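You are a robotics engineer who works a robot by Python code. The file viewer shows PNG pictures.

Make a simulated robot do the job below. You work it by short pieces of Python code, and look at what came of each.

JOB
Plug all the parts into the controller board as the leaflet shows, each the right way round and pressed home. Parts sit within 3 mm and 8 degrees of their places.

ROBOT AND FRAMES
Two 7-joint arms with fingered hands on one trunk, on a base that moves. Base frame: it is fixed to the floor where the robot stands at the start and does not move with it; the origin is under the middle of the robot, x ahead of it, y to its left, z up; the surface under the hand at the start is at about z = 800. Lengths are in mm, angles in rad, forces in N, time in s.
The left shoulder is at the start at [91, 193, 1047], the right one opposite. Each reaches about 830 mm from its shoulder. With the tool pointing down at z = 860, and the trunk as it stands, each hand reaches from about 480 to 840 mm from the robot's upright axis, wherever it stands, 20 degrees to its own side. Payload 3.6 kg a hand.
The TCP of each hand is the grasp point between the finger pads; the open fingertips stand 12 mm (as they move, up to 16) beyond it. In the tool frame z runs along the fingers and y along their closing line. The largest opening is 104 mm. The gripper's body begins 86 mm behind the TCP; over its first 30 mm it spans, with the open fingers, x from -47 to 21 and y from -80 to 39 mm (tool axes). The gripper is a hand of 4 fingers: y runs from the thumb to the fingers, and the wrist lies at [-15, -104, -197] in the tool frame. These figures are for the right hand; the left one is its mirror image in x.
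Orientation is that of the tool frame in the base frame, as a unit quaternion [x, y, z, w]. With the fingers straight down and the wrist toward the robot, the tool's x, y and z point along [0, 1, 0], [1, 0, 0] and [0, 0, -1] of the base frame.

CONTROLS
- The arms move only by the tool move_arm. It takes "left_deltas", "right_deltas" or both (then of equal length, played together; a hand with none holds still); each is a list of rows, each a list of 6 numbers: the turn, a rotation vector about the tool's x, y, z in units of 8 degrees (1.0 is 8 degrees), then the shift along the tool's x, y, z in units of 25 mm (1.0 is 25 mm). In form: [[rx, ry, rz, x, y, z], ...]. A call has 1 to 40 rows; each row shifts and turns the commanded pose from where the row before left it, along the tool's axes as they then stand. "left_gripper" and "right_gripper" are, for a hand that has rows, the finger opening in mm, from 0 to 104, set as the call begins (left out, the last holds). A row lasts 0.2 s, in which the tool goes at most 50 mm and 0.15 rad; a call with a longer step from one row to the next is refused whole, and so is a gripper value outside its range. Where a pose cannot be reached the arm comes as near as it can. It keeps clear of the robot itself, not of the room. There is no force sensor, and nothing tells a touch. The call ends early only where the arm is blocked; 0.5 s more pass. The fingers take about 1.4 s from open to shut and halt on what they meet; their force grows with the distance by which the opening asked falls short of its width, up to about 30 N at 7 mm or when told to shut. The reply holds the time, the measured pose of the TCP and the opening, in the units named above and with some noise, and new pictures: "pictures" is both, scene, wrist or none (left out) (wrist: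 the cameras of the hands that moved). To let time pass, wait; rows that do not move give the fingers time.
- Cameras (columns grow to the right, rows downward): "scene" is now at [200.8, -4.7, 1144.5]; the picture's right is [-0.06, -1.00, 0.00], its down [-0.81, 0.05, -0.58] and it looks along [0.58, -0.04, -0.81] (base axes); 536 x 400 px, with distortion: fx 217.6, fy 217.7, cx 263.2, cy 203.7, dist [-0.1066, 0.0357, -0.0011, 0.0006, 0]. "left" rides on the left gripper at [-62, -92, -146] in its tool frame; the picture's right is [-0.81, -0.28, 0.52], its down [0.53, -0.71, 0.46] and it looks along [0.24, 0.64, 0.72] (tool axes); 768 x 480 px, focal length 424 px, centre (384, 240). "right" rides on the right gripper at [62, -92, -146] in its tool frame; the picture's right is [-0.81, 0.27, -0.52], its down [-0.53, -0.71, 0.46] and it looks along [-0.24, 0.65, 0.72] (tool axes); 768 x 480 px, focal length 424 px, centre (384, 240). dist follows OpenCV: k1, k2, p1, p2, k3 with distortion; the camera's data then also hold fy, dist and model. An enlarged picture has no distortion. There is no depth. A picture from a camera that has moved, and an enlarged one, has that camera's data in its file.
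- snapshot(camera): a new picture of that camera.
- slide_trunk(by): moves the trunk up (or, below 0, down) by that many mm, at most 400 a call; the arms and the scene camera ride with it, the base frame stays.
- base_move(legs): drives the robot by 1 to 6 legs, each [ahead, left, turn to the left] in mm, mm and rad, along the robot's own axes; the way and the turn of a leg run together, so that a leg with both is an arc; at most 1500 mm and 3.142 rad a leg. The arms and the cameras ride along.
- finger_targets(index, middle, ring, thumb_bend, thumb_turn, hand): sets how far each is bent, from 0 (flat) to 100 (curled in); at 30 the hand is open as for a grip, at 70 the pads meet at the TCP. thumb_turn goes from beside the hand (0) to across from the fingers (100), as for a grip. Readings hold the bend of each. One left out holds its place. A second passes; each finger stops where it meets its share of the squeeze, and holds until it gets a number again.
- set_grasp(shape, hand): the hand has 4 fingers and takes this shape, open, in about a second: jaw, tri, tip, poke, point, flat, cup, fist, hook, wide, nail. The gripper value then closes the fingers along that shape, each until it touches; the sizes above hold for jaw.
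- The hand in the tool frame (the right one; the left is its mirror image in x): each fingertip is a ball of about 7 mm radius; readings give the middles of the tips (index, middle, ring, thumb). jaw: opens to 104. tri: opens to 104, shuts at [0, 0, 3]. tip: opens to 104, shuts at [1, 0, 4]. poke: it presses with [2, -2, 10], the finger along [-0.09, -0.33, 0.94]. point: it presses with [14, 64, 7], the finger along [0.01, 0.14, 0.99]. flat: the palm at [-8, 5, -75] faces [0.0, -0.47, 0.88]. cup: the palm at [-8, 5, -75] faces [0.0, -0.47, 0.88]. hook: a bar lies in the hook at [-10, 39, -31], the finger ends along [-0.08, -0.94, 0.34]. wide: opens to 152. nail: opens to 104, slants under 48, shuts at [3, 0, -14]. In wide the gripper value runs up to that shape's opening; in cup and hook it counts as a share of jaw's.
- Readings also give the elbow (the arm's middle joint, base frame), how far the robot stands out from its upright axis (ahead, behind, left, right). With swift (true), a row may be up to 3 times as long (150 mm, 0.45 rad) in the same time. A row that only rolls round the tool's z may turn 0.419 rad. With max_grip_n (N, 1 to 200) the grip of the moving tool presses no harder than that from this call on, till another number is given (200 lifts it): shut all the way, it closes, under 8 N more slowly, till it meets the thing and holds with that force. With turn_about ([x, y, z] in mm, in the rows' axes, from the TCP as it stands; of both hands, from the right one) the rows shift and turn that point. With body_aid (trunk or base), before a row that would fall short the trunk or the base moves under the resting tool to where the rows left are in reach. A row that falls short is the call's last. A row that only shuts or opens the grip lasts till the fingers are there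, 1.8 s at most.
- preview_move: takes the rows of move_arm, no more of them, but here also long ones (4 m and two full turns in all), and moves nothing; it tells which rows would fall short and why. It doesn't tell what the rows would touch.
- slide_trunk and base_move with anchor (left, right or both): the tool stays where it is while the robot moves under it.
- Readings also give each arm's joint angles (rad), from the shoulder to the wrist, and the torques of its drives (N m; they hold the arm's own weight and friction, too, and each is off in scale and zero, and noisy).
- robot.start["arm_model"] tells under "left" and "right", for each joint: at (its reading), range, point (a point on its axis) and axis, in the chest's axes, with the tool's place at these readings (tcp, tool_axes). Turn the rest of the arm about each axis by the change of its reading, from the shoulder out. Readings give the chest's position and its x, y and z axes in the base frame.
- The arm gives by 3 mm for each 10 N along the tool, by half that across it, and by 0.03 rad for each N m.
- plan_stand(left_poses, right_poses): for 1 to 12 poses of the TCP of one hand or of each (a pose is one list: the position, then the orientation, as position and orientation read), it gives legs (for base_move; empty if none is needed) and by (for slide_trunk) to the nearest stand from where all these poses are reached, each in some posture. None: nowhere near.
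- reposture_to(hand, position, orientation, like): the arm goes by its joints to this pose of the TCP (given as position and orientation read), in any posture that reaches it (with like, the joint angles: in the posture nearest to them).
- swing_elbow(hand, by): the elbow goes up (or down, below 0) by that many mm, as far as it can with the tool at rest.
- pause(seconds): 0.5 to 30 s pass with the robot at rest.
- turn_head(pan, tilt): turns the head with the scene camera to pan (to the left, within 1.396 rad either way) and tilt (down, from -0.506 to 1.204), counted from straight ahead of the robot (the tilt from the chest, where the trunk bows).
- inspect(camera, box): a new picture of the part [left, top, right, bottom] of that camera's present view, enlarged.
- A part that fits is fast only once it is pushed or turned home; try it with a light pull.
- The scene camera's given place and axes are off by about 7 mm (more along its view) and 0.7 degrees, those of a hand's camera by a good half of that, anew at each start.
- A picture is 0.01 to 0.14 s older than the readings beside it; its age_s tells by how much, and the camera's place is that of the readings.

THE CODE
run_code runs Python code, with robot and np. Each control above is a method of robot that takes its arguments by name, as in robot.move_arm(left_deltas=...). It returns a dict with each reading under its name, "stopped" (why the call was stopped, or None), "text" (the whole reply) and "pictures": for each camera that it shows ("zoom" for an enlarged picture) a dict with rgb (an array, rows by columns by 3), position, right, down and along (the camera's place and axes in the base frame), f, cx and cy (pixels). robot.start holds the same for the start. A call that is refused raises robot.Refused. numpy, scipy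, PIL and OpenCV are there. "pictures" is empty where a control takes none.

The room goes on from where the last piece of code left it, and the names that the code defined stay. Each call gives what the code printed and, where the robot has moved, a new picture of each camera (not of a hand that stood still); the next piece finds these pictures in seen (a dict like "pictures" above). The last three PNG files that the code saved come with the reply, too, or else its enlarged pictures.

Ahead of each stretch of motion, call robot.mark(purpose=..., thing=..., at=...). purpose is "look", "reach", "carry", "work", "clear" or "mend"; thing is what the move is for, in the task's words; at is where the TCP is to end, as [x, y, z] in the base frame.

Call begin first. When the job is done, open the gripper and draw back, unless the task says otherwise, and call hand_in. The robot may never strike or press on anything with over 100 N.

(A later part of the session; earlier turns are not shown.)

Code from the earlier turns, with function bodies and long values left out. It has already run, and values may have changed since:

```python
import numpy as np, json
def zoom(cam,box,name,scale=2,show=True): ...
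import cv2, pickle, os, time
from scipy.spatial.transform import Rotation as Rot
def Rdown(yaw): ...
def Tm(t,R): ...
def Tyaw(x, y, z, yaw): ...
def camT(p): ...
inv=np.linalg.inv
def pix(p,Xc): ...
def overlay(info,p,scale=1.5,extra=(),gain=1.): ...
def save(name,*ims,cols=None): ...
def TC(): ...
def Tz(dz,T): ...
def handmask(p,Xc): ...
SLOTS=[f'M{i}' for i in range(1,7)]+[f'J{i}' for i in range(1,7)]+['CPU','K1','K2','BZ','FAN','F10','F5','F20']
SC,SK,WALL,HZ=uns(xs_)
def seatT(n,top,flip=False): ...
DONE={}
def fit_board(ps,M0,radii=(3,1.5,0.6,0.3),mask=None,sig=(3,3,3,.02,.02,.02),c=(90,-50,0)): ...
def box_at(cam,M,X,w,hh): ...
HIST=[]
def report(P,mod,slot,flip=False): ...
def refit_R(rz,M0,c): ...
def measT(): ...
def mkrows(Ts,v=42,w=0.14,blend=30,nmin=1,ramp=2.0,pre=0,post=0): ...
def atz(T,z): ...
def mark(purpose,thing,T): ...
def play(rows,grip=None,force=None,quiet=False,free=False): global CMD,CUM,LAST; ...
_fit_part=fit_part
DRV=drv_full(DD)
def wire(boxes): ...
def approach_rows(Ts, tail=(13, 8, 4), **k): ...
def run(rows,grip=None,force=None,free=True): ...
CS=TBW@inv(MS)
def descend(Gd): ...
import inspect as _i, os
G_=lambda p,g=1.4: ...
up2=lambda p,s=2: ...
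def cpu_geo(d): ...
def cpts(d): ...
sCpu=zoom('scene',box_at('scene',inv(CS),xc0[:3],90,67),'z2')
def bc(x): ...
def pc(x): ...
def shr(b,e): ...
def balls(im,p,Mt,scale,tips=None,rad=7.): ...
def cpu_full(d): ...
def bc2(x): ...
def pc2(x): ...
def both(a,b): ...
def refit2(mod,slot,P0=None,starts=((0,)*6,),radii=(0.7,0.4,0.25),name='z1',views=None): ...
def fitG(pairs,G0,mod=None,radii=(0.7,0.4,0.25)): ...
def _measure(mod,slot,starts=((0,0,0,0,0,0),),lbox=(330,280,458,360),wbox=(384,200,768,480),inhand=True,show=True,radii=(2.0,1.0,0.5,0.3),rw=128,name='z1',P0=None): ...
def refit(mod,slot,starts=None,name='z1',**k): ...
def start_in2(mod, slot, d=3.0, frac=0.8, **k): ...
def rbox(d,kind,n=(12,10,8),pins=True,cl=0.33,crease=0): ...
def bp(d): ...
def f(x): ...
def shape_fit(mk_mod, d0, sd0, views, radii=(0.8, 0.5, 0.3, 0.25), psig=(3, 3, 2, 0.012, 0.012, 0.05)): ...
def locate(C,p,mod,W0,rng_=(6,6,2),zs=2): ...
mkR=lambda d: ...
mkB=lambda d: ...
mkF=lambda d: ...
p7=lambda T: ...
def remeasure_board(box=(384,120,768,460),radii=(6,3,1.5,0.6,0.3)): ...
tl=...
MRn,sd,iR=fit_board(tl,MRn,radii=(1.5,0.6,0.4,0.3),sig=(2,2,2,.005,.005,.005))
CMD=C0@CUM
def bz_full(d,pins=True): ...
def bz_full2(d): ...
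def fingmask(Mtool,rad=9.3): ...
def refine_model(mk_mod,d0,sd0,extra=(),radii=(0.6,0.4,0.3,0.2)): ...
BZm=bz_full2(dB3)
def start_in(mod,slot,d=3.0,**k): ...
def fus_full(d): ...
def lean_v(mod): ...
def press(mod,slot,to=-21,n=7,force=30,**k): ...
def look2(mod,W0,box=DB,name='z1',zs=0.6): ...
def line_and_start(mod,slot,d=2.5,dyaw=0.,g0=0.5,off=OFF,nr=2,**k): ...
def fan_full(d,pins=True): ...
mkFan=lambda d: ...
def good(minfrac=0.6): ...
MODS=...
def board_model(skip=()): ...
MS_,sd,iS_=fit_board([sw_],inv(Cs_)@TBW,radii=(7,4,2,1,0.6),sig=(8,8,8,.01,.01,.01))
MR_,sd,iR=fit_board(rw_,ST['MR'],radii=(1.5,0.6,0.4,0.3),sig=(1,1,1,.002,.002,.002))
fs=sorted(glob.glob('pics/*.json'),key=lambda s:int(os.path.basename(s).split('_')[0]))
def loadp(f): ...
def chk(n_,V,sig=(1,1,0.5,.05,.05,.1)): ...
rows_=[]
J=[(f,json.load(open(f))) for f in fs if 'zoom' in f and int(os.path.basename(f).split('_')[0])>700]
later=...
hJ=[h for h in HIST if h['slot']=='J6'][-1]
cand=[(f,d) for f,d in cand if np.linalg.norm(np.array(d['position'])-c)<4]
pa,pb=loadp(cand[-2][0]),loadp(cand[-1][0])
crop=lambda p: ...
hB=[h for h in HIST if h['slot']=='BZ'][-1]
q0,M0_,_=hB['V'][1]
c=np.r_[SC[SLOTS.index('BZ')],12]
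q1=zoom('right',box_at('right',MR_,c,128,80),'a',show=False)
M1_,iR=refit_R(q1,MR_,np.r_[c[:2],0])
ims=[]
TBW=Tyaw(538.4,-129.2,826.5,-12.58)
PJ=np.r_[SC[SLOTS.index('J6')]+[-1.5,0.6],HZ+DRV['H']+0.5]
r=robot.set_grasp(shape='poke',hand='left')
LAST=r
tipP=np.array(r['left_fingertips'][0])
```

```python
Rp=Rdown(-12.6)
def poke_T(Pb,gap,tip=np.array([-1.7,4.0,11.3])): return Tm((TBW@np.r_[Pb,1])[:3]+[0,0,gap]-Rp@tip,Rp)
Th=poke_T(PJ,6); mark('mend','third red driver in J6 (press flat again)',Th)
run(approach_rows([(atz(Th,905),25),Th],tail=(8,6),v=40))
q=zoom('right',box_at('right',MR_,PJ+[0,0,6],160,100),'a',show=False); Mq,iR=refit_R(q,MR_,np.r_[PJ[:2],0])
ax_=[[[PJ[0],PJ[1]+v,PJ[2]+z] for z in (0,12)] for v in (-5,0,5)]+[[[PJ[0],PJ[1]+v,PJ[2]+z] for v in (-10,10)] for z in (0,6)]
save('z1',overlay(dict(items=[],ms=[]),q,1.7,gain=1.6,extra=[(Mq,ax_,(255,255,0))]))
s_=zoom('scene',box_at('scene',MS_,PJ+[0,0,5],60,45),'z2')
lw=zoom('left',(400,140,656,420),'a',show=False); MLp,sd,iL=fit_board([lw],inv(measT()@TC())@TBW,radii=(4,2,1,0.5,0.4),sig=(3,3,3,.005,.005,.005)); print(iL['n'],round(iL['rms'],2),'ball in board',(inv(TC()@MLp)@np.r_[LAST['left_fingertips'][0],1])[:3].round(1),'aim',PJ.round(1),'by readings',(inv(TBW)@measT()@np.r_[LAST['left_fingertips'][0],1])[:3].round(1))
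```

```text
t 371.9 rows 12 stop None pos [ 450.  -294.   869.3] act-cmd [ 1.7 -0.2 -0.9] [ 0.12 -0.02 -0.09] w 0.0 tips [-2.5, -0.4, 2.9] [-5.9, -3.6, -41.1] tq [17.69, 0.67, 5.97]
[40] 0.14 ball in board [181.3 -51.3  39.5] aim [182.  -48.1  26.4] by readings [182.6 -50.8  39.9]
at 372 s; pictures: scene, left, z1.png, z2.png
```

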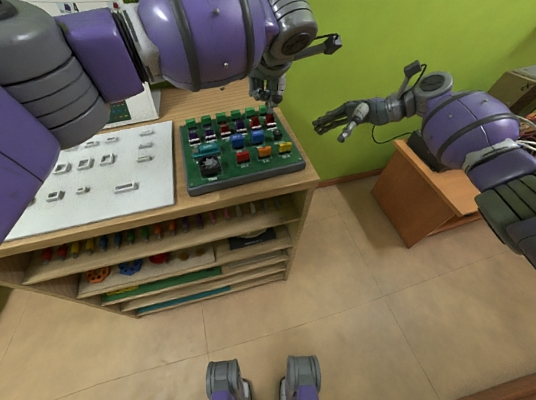

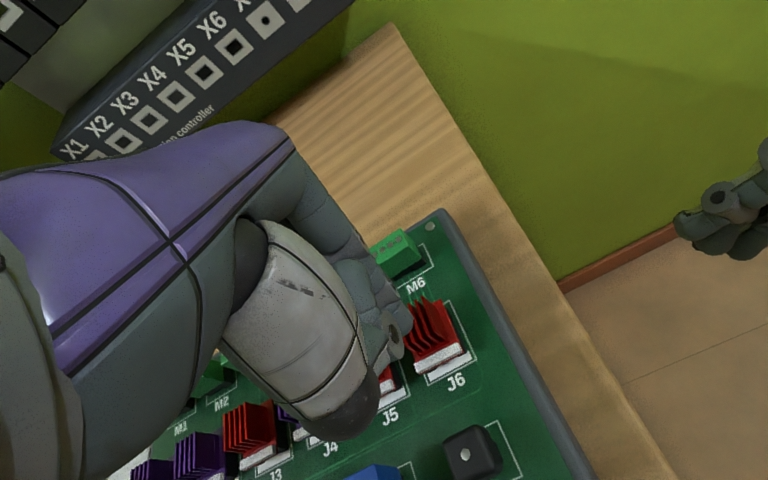

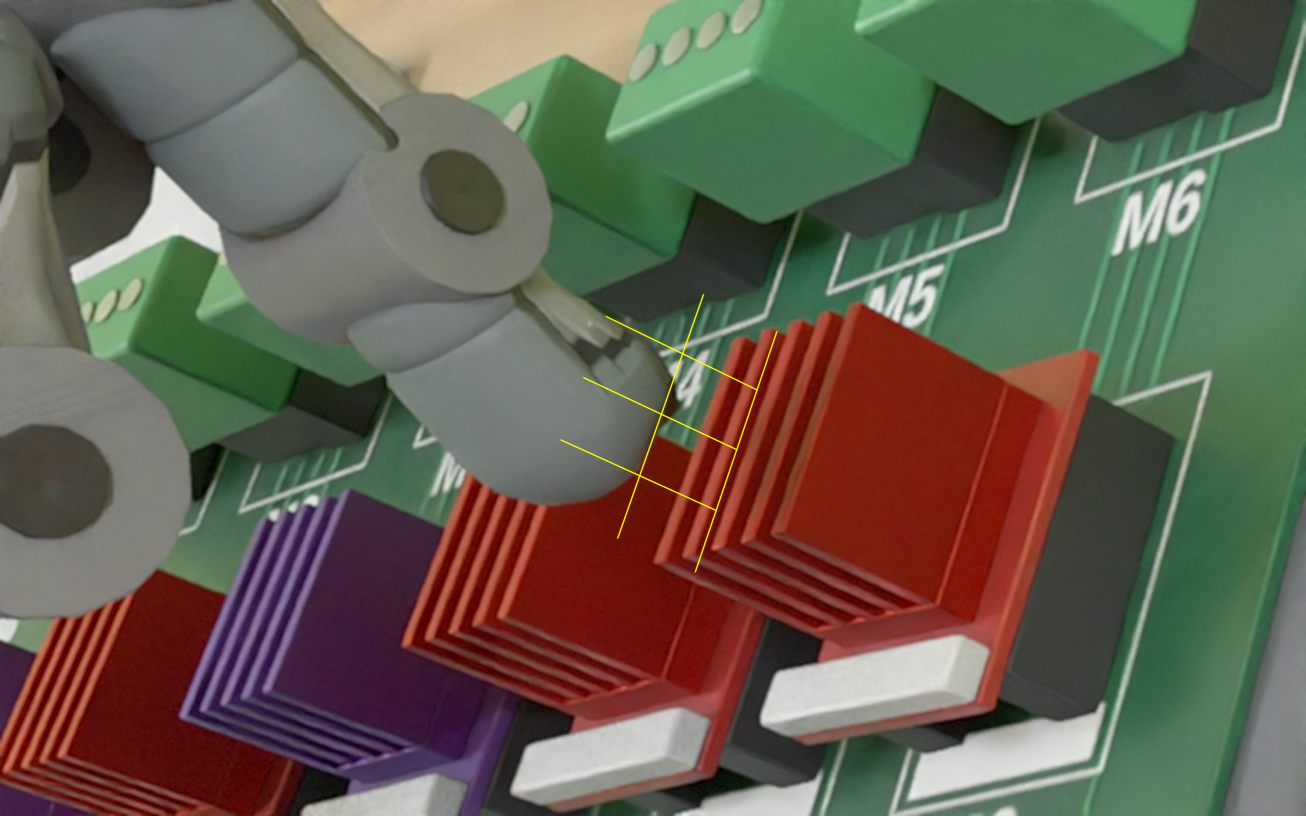

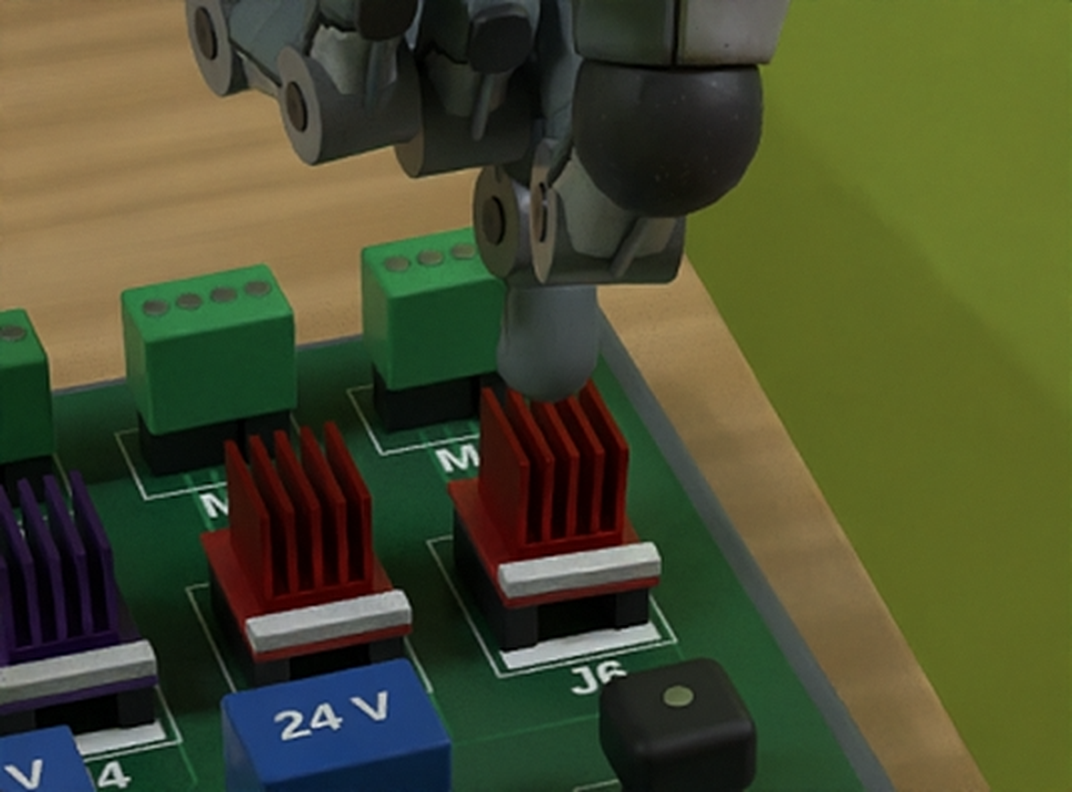

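```python
def wmove(ds,**k):
    R_=CMD[:3,:3].T@TBW[:3,:3]; return play([np.r_[0,0,0,R_@np.array(d,float)/25].tolist() for d in ds],**k)
mark('work','third red driver in J6 (press flat again)',Tz(-8,CMD))
wmove([[0,1.0,-2.5],[0,0,-3],[0,0,-3],[0,0,-3],[0,0,-3],[0,0,-2.5]])
later=[]
def two_view(n_,show='z1'):
    mod=MODS[n_]; c=np.r_[SC[SLOTS.index(n_)],HZ+mod['H']/2-2]
    q=zoom('right',box_at('right',MR_,c,128,80),'a',show=False); Mq,iR=refit_R(q,MR_,np.r_[c[:2],0])
    sw_=zoom('scene',(170,95,320,207),'a',show=False); Ms,sd,iS_=fit_board([sw_],inv(camT(sw_)@inv(camT(sCpu))@CS)@TBW,radii=(7,4,2,1,0.6),sig=(8,8,8,.01,.01,.01))
    s_=zoom('scene',box_at('scene',Ms,c,60,45),'a',show=False); Ms,sd,iS_=fit_board([s_],Ms,radii=(0.8,0.5,0.4),sig=(.5,.5,.5,.001,.001,.001),c=np.r_[c[:2],0])
    keep=DONE.pop(n_)
    try: P,sd,inf=_fit_part([(q,Mq,None),(s_,Ms,None)],mod,seatT(n_,HZ+mod['H']+0.2),[(0,0,0,0,a,b) for a in (-.02,0,.02) for b in (-.03,.02)],radii=(1.0,0.5,0.3))
    finally: DONE[n_]=keep
    print(n_,'off',(P[:3,3]-seatT(n_,HZ+mod['H'])[:3,3]).round(2),inf['n'],round(inf['rms'],2)); e=report(P,mod,n_)
    if show: save(show,overlay(inf,q,1.1,gain=1.5),overlay(inf,s_,1.33,gain=1.5))
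    return e
e=two_view('J6')
```

```text
t 373.5 rows 6 stop None pos [ 450.8 -294.2  862.8] act-cmd [ 1.1 -0.1 10. ] [-0.48 -0.47 -0.01] w 0.0 tips [-2.8, -2.2, 2.1] [-5.9, -3.6, -41.1] tq [6.87, -2.12, 1.22]
J6 off [ 0.61 -0.1   0.42] [84, 86] 0.59
 pin tips vs slots [[-0.16, 0.14, -7.33], [-0.17, -0.17, -7.83]] rot [ 0.17  1.72 -1.03]
at 373 s; pictures: scene, left, z1.png
```

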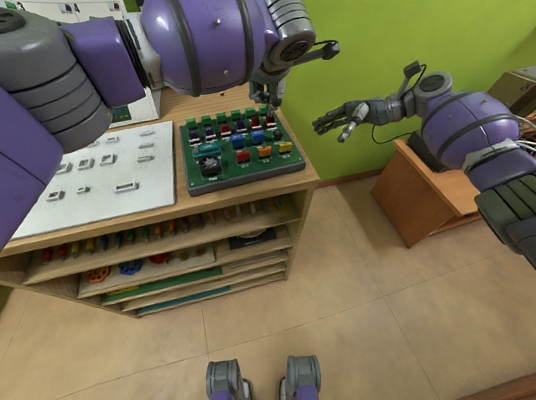

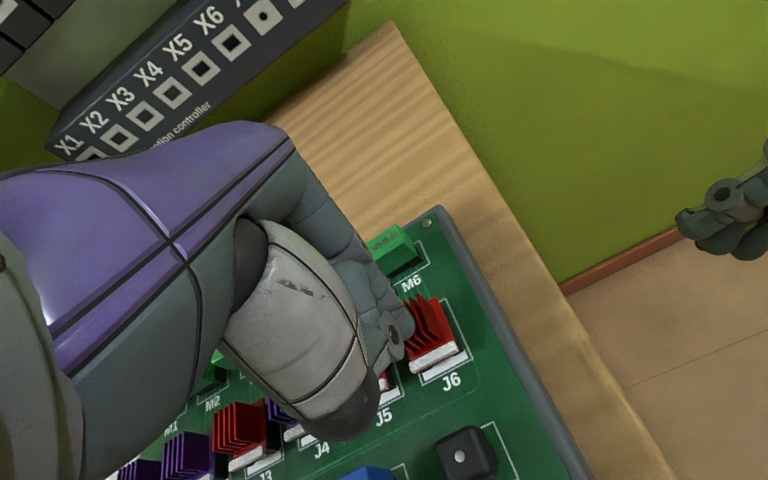

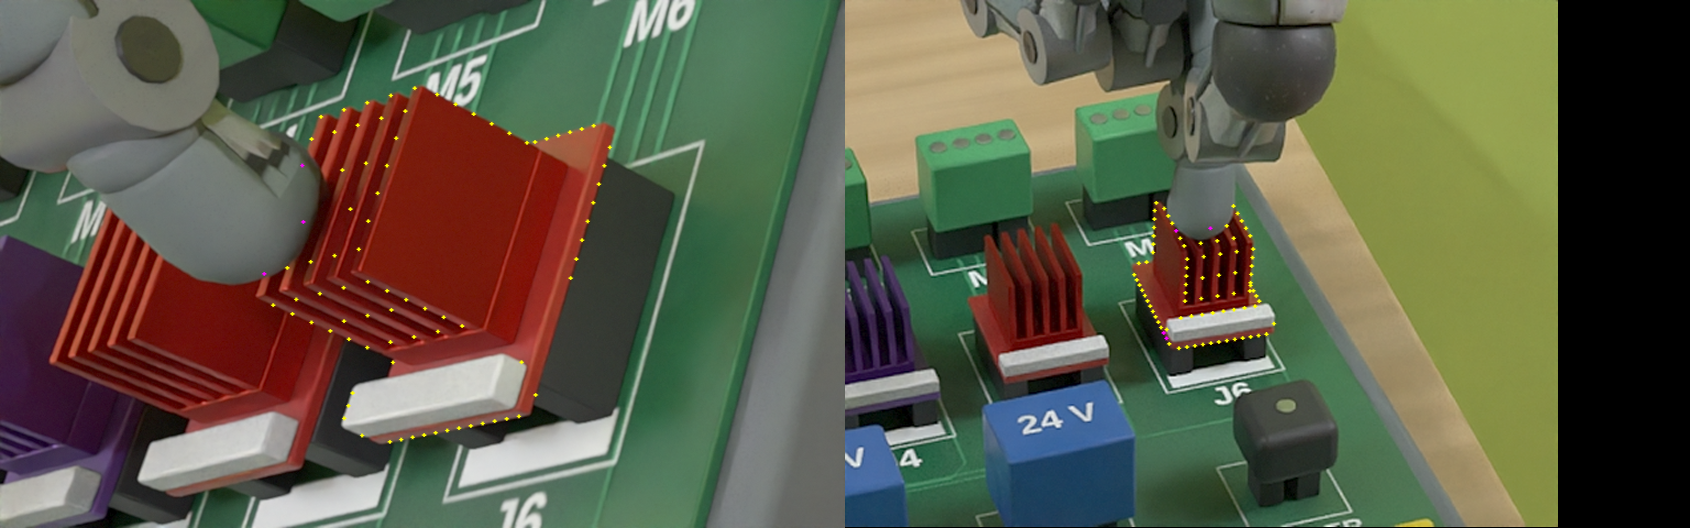

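```python
wmove([[-0.4,0.7,-2.5],[-0.4,0.5,-2.5]])
e=two_view('J6')
```

```text
t 374.4 rows 2 stop None pos [ 453.5 -293.8  862.2] act-cmd [ 2.4 -0.2 14.4] [-0.7  -0.64 -0.06] w 0.0 tips [-2.7, -2.7, 2.5] [-5.9, -3.6, -41.1] tq [2.06, -2.8, -0.79]
J6 off [ 0.18 -0.1   0.2 ] [81, 86] 0.56
 pin tips vs slots [[-0.06, 0.11, -7.74], [-0.06, -0.17, -7.89]] rot [ 0.14  0.52 -0.96]
at 374 s; pictures: scene, z1.png
```

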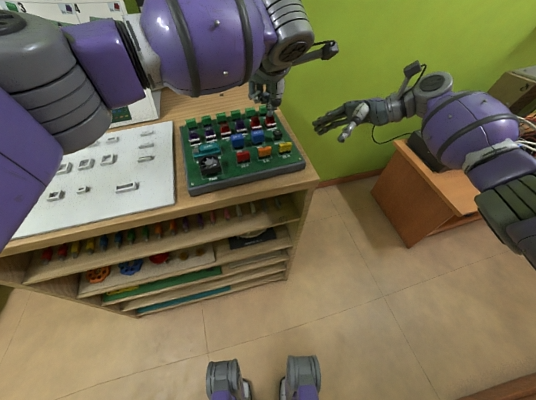

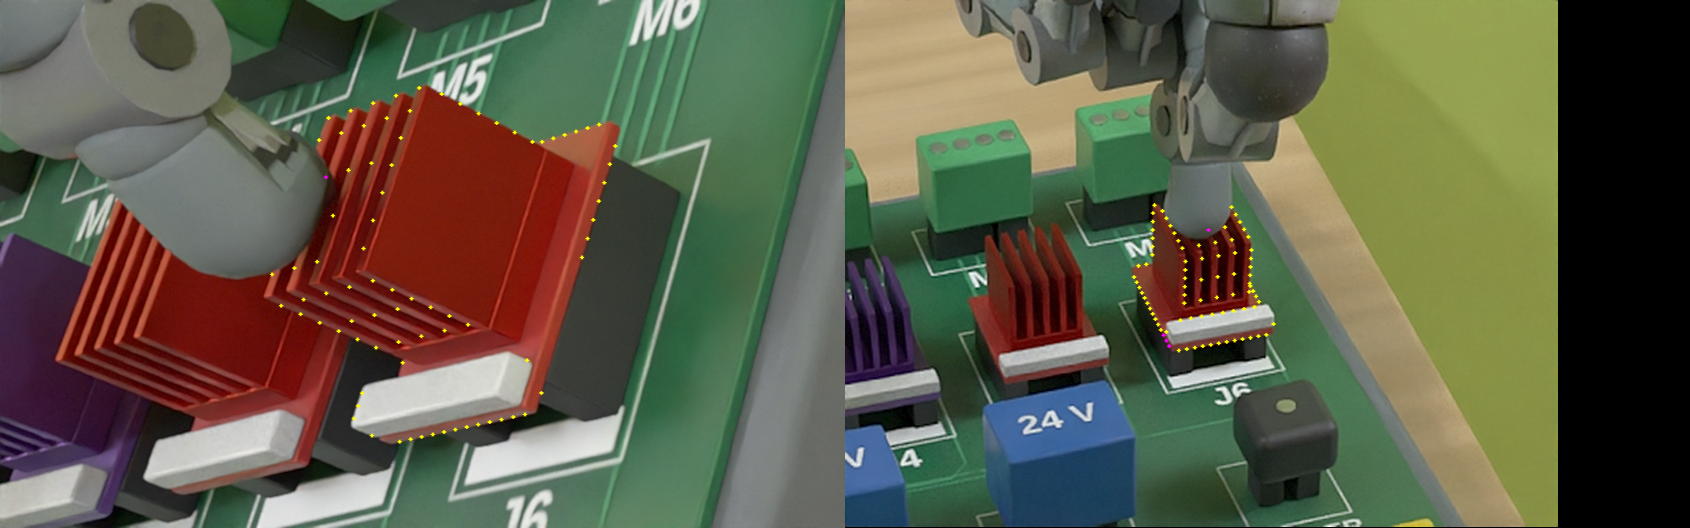

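```python
Tb_=Th.copy(); Tb_[:3,3]+=TBW[:3,:3]@[2.2,-52.8,-5.9-1.5]
mark('mend','buzzer (press flat again)',Tb_)
run(approach_rows([(atz(CMD,Th[2,3]+7),6),(atz(Tb_,Th[2,3]+6),6),Tb_],tail=(5,3),v=16))
PB=np.r_[SC[SLOTS.index('BZ')],20.5]
q=zoom('right',box_at('right',MR_,PB+[0,0,4],128,80),'a',show=False); Mq,iR=refit_R(q,MR_,np.r_[PB[:2],0])
ax_=[[[PB[0],PB[1]+v,PB[2]+z] for z in (0,12)] for v in (-5,0,5)]+[[[PB[0],PB[1]+v,PB[2]+z] for v in (-10,10)] for z in (0,4)]
save('z2',overlay(dict(items=[],ms=[]),q,1.4,gain=1.6,extra=[(Mq,ax_,(255,255,0))]))
s_=zoom('scene',box_at('scene',MS_,PB+[0,0,5],60,45),'z3',scale=1.5)
lw=zoom('left',(400,140,656,420),'a',show=False); MLp,sd,iL=fit_board([lw],inv(measT()@TC())@TBW,radii=(4,2,1,0.5,0.4),sig=(3,3,3,.005,.005,.005)); print(iL['n'],round(iL['rms'],2),'ball in board',(inv(TC()@MLp)@np.r_[LAST['left_fingertips'][0],1])[:3].round(1),'aim',PB.round(1),'by readings',(inv(TBW)@measT()@np.r_[LAST['left_fingertips'][0],1])[:3].round(1))
e=two_view('J6')
```

```text
t 376.7 rows 10 stop None pos [ 394.7 -284.1  863.5] act-cmd [-1.6  0.4  0.7] [-0.01  0.04 -0.05] w 0.0 tips [-1.8, -0.4, 3.1] [-5.9, -3.6, -41.1] tq [16.9, -0.29, 6.26]
[44] 0.13 ball in board [ 183.9 -106.1   33.2] aim [ 183.  -103.2   20.5] by readings [ 184.3 -106.9   33.9]
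J6 off [ 0.06 -0.07  0.27] [88, 77] 0.57
 pin tips vs slots [[-0.01, 0.09, -7.72], [-0.01, -0.22, -7.77]] rot [ 0.01  0.15 -1.04]
at 377 s; pictures: scene, left, z2.png, z3.png, z1.png
```

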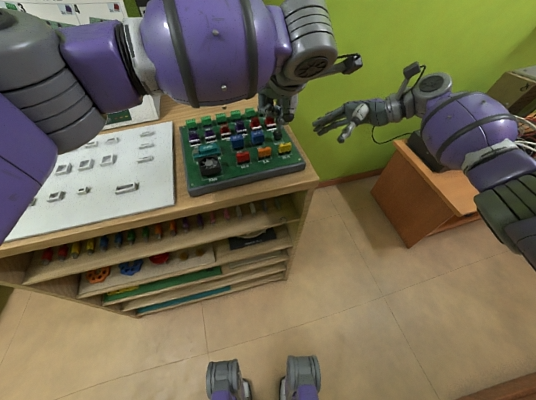

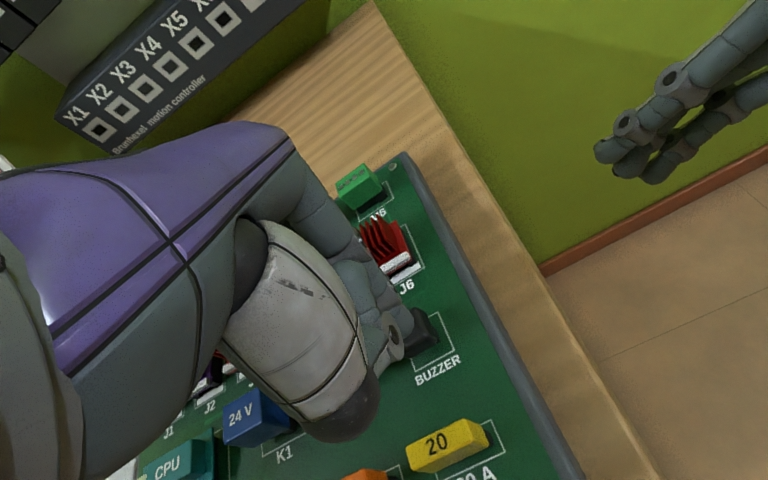

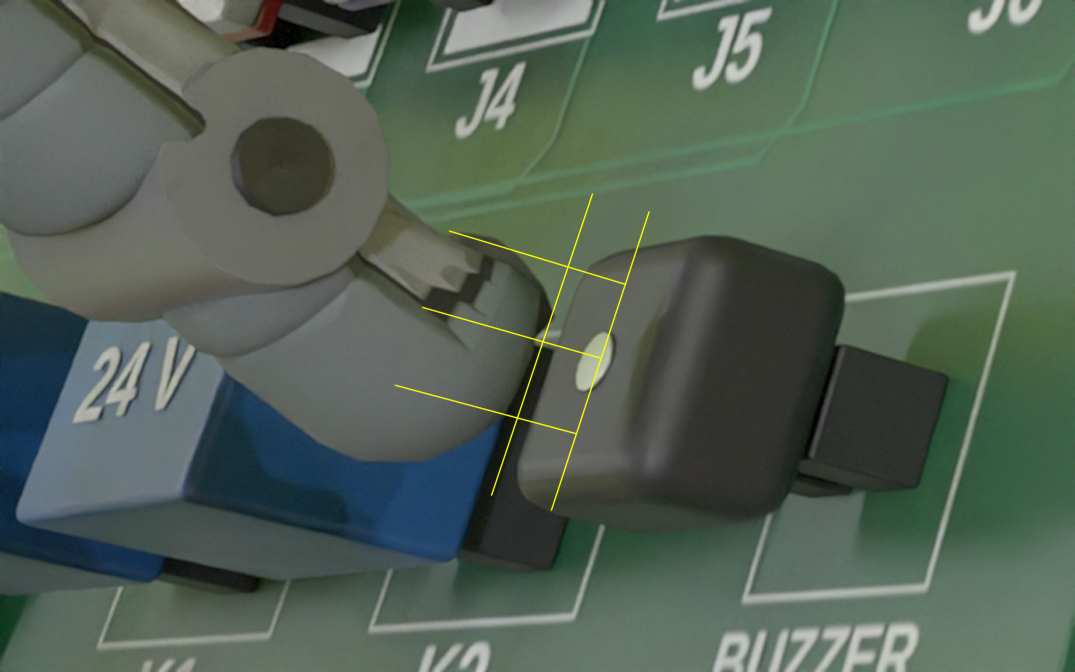

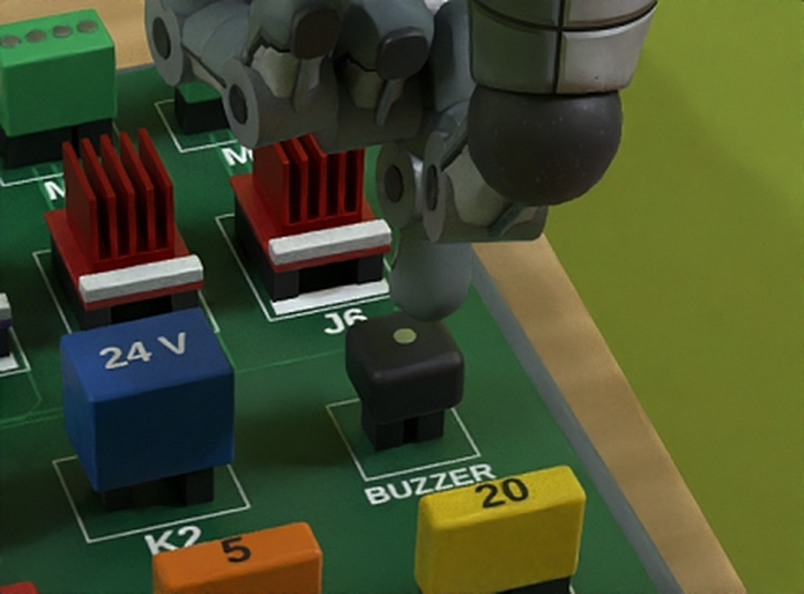

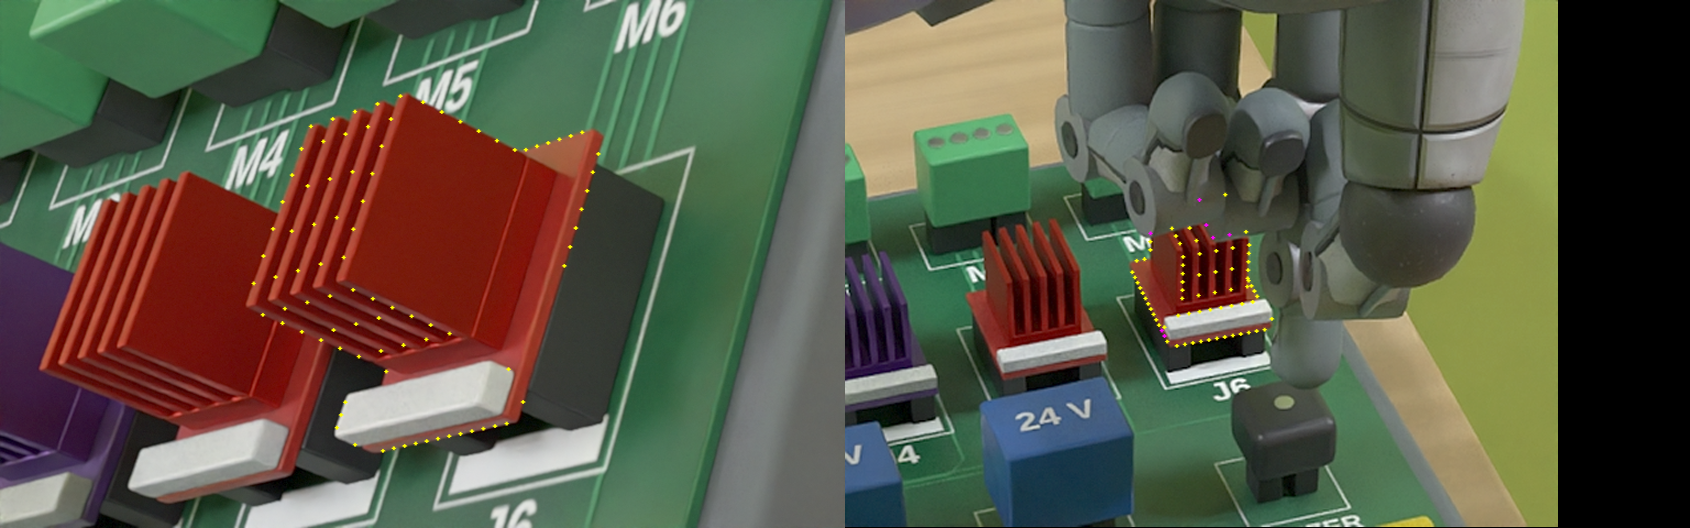

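```python
mark('work','buzzer (press flat again)',Tz(-6,CMD))
wmove([[0,0.7,-2.5],[0,0,-3.2],[0,0,-3.3],[0,0.3,-3.3],[0,0.3,-3.3],[0,0,-2.9]])
e=two_view('BZ')
```

```text
t 378.4 rows 6 stop None pos [ 399.9 -285.3  855. ] act-cmd [ 2.7 -0.6 10.5] [-0.58 -0.53  0.12] w 0.0 tips [-2.5, -2.4, 2.4] [-5.9, -3.6, -41.1] tq [4.66, -1.07, -0.19]
BZ off [ 0.57 -0.47  0.08] [34, 46] 0.54
 pin tips vs slots [[-0.0, -0.08, -7.76], [-0.01, -0.27, -7.99]] rot [ 0.84  1.69 -1.32]
at 378 s; pictures: scene, left, z1.png
```

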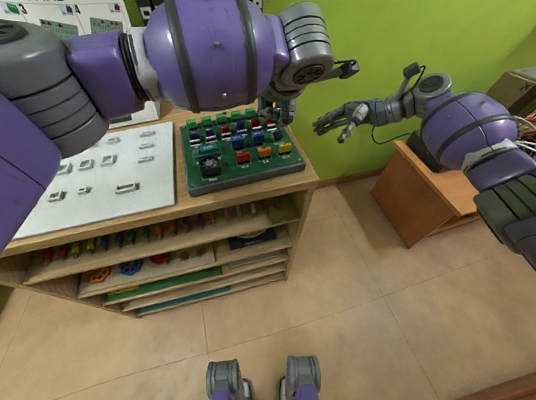

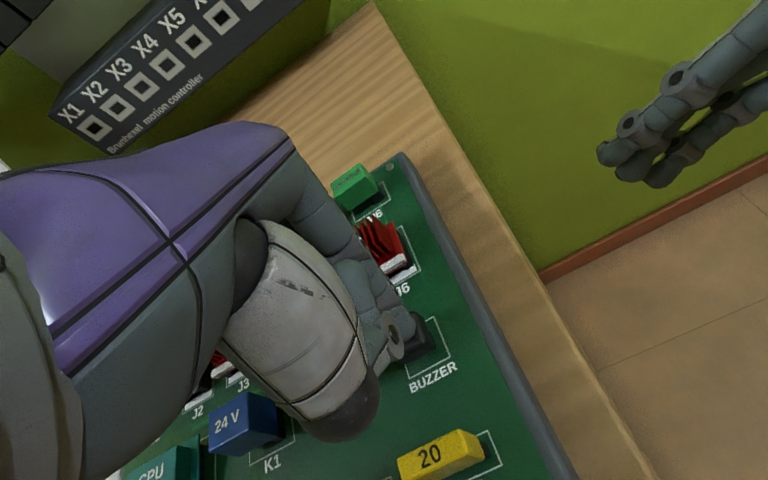

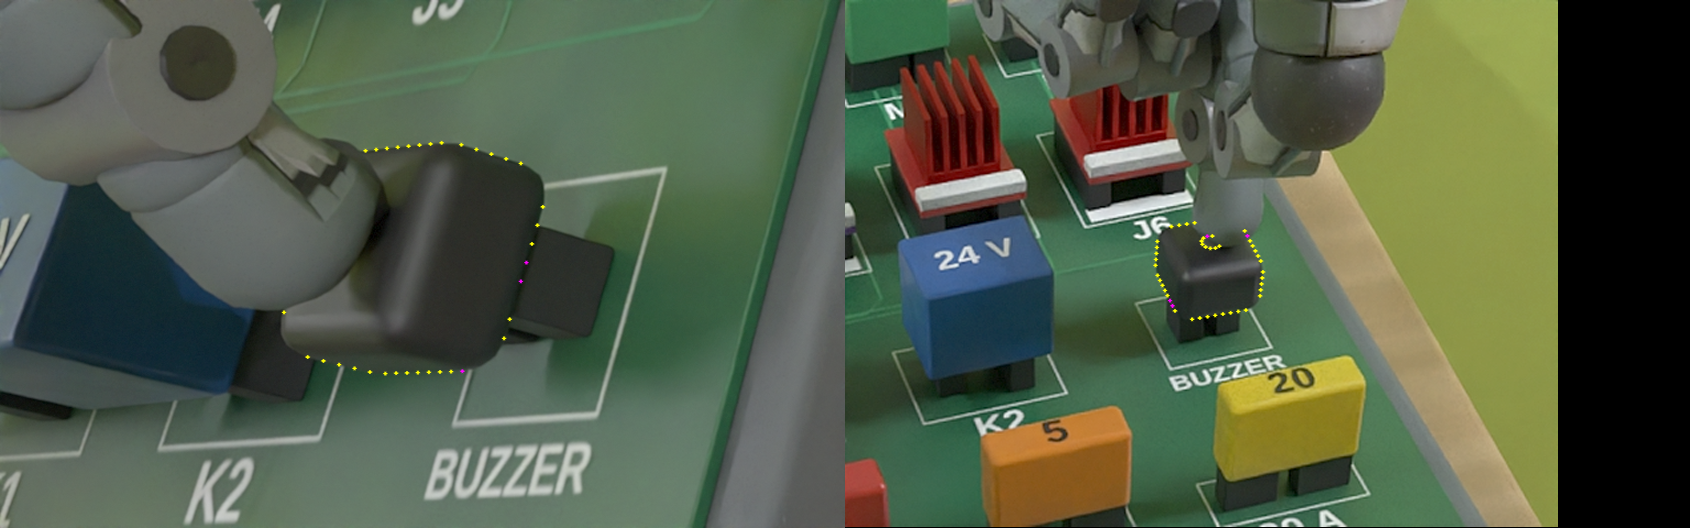

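```python
Tend=Tm((TBW@[60,-235,150,1])[:3],Rdown(-14)); mark('clear','buzzer',Tend)
run(mkrows([(Tz(62,CMD),20),Tend],v=32,ramp=2.5))
r=robot.set_grasp(shape='jaw',hand='left'); LAST=r; print(r['left_gripper_width'],r['left_position'],r['right_position'],r['right_gripper_width'])
for n_ in MODS: two_view(n_,show=None)
q=zoom('scene',(165,95,320,210),'z1',scale=2.2); q=zoom('right',(0,130,400,450),'z2',scale=1.5)
```

```text
t 380.9 rows 11 stop None pos [ 295.8 -134.8  976.2] act-cmd [-0.2  1.8 -0.3] [-0.31 -0.06  0.32] w 0.0 tips [-2.3, 1.3, 3.2] [-5.9, -3.6, -41.1] tq [11.76, -0.05, 5.52]
96.3 [295.9, -133.3, 975.8] [366.6, -412.5, 821.9] 103.6
M1 off [0.01 0.16 0.21] [90, 89] 0.64
 pin tips vs slots [[0.05, 0.1, -7.79], [0.05, 0.35, -7.77]] rot [ 0.08 -0.1   1.28]
M2 off [0.01 0.09 0.25] [94, 89] 0.62
 pin tips vs slots [[0.0, -0.06, -7.74], [-0.0, 0.24, -7.74]] rot [-0.1   0.02  1.55]
M3 off [-0.09 -0.02  0.21] [91, 87] 0.73
 pin tips vs slots [[-0.2, 0.05, -7.77], [-0.2, -0.17, -7.82]] rot [-0.03  0.26 -1.13]
M4 off [-0.32  0.24  0.11] [90, 1] 0.59
 pin tips vs slots [[-0.37, 0.11, -7.87], [-0.37, 0.3, -7.9]] rot [-0.15  0.12  0.95]
M5 off [0.03 0.12 0.24] [97, 104] 0.64
 pin tips vs slots [[-0.07, 0.08, -7.73], [-0.08, 0.3, -7.78]] rot [0.09 0.26 1.17]
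M6 off [-0.06  0.16  0.18] [103, 104] 0.68
 pin tips vs slots [[-0.11, 0.09, -7.8], [-0.11, 0.33, -7.82]] rot [0.05 0.12 1.24]
J1 off [0.06 0.23 0.27] [68, 99] 0.63
 pin tips vs slots [[0.02, 0.21, -7.72], [0.02, 0.18, -7.75]] rot [-0.09  0.09 -0.1 ]
J2 off [0.03 0.11 0.28] [75, 105] 0.46
 pin tips vs slots [[-0.01, -0.04, -7.72], [-0.01, 0.12, -7.75]] rot [-0.16  0.1   0.54]
J3 off [ 0.05 -0.02  0.27] [71, 82] 0.63
 pin tips vs slots [[0.01, 0.11, -7.73], [0.01, -0.19, -7.75]] rot [-0.05  0.08 -0.99]
J4 off [0.04 0.03 0.29] [78, 62] 0.61
 pin tips vs slots [[0.01, -0.06, -7.71], [0.01, -0.12, -7.72]] rot [-0.26  0.06 -0.23]
J5 off [0.07 0.16 0.3 ] [78, 108] 0.51
 pin tips vs slots [[0.03, 0.23, -7.7], [0.03, 0.08, -7.73]] rot [-0.02  0.09 -0.52]
J6 off [ 0.04 -0.09  0.26] [87, 103] 0.51
 pin tips vs slots [[-0.03, 0.08, -7.73], [-0.03, -0.22, -7.77]] rot [ 0.05  0.15 -1.01]
CPU off [0.21 0.2  0.34] [83, 107] 0.68
 pin tips vs slots [[0.19, 0.24, -7.68], [0.19, 0.11, -7.74]] rot [-0.07  0.08 -0.19]
K1 off [0.11 0.16 0.2 ] [46, 8] 0.59
 pin tips vs slots [[0.1, 0.31, -7.8], [0.1, 0.32, -7.8]] rot [0.32 0.02 0.07]
K2 off [-0.02 -0.17  0.21] [60, 60] 0.73
 pin tips vs slots [[0.05, -0.27, -7.81], [0.05, -0.04, -7.78]] rot [ 0.04 -0.13  0.94]
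BZ off [ 0.2  -0.18  0.27] [54, 54] 0.49
 pin tips vs slots [[-0.12, -0.16, -7.63], [-0.13, -0.31, -7.76]] rot [-0.15  0.94 -1.11]
F10 off [-0.25 -0.07  0.49] [41, 29] 0.85
 pin tips vs slots [[-0.05, -0.01, -7.47], [-0.05, -0.01, -7.35]] rot [ 0.13 -0.45 -0.02]
F5 off [ 0.   -0.05  0.42] [43, 56] 0.69
 pin tips vs slots [[0.06, 0.24, -7.5], [0.06, 0.22, -7.47]] rot [ 0.62 -0.14 -0.1 ]
F20 off [-0.06 -0.02  0.39] [56, 56] 0.75
 pin tips vs slots [[-0.06, 0.07, -7.52], [-0.06, 0.04, -7.52]] rot [ 0.17  0.01 -0.12]
FAN off [0.16 0.04 0.32] [102, 137] 0.68
 pin tips vs slots [[0.12, -0.02, -7.66], [0.12, 0.31, -7.71]] rot [0.27 0.1  0.64]
at 382 s; pictures: scene, left, z1.png, z2.png
```

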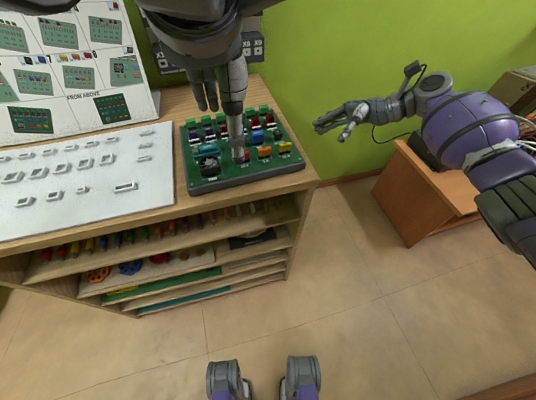

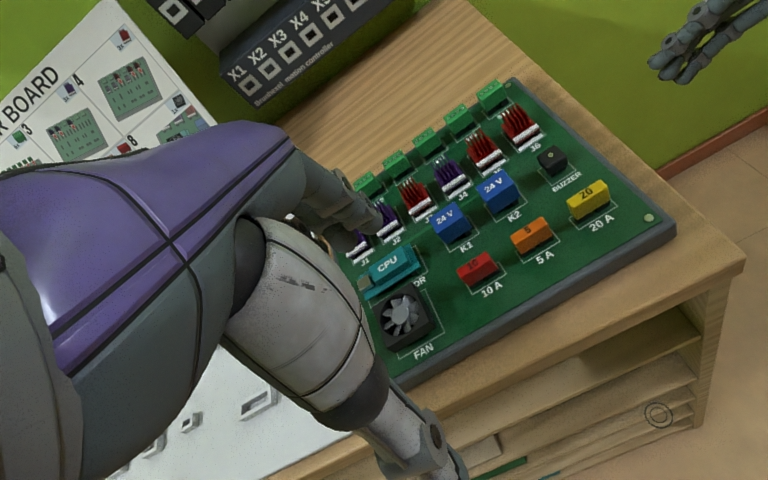

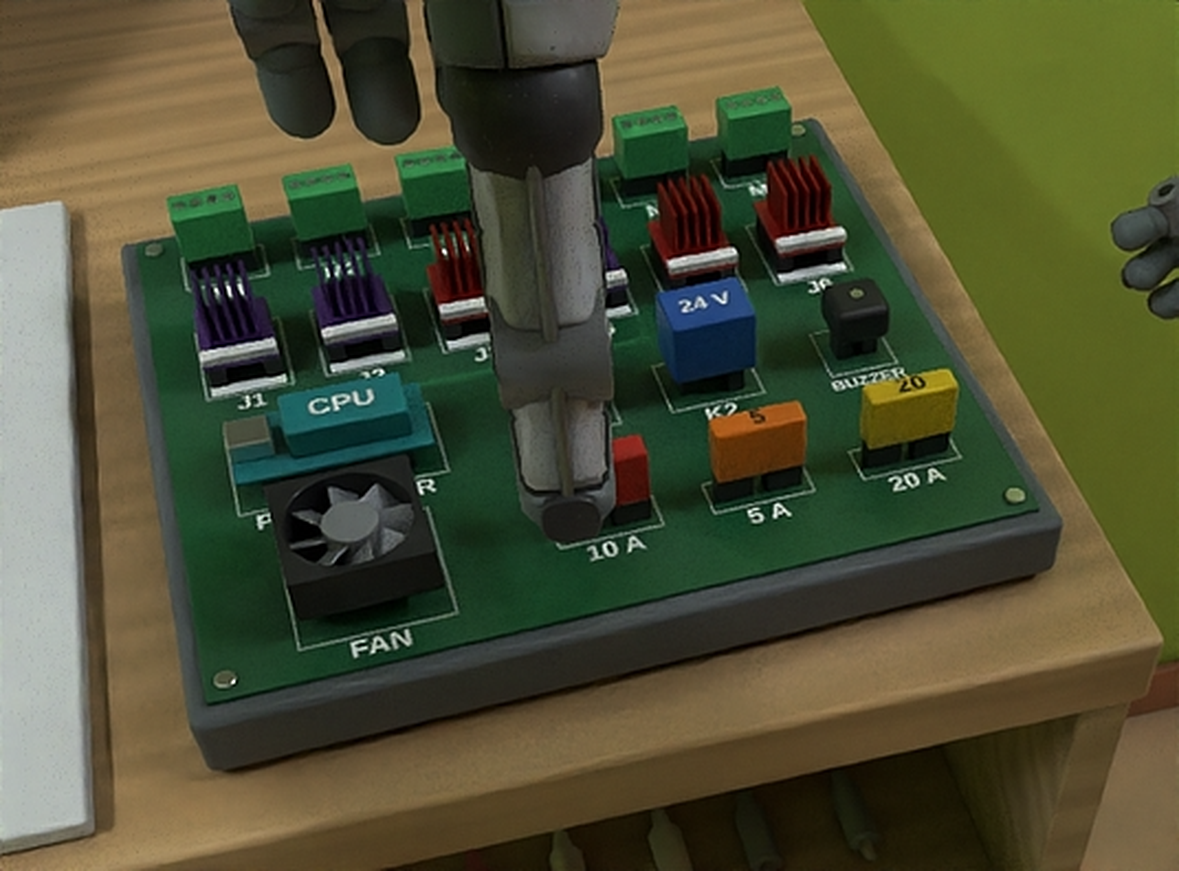

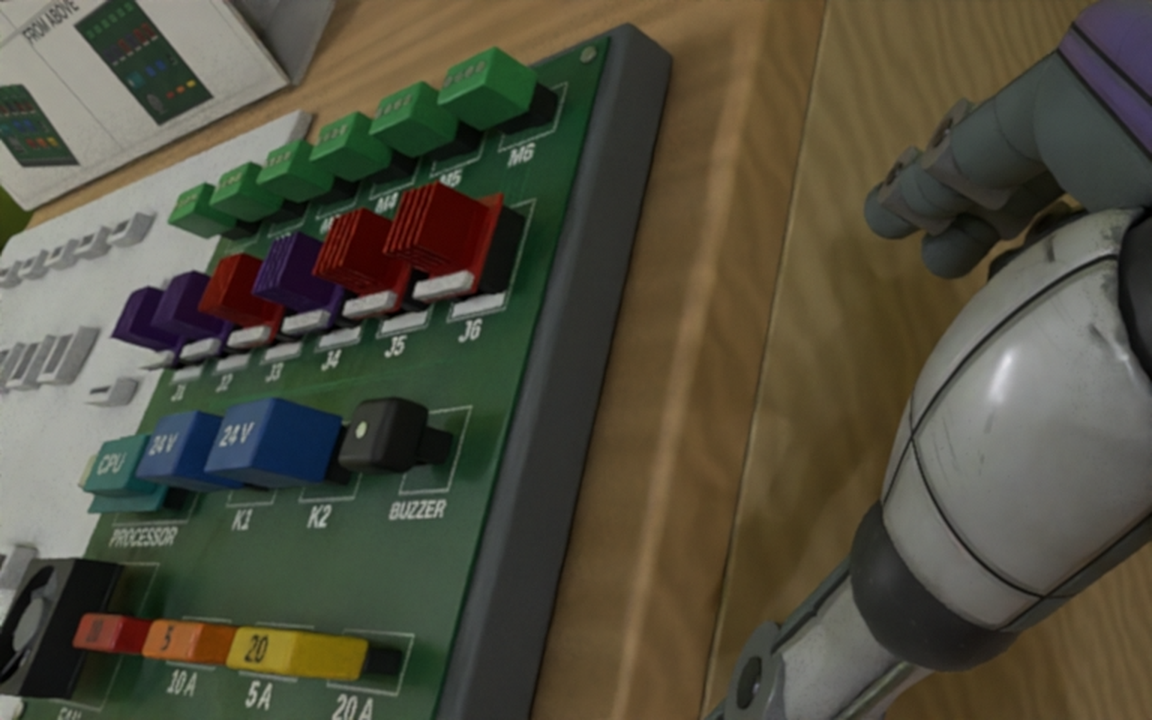

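Request:
hand_in()

```text
Handed in.
```

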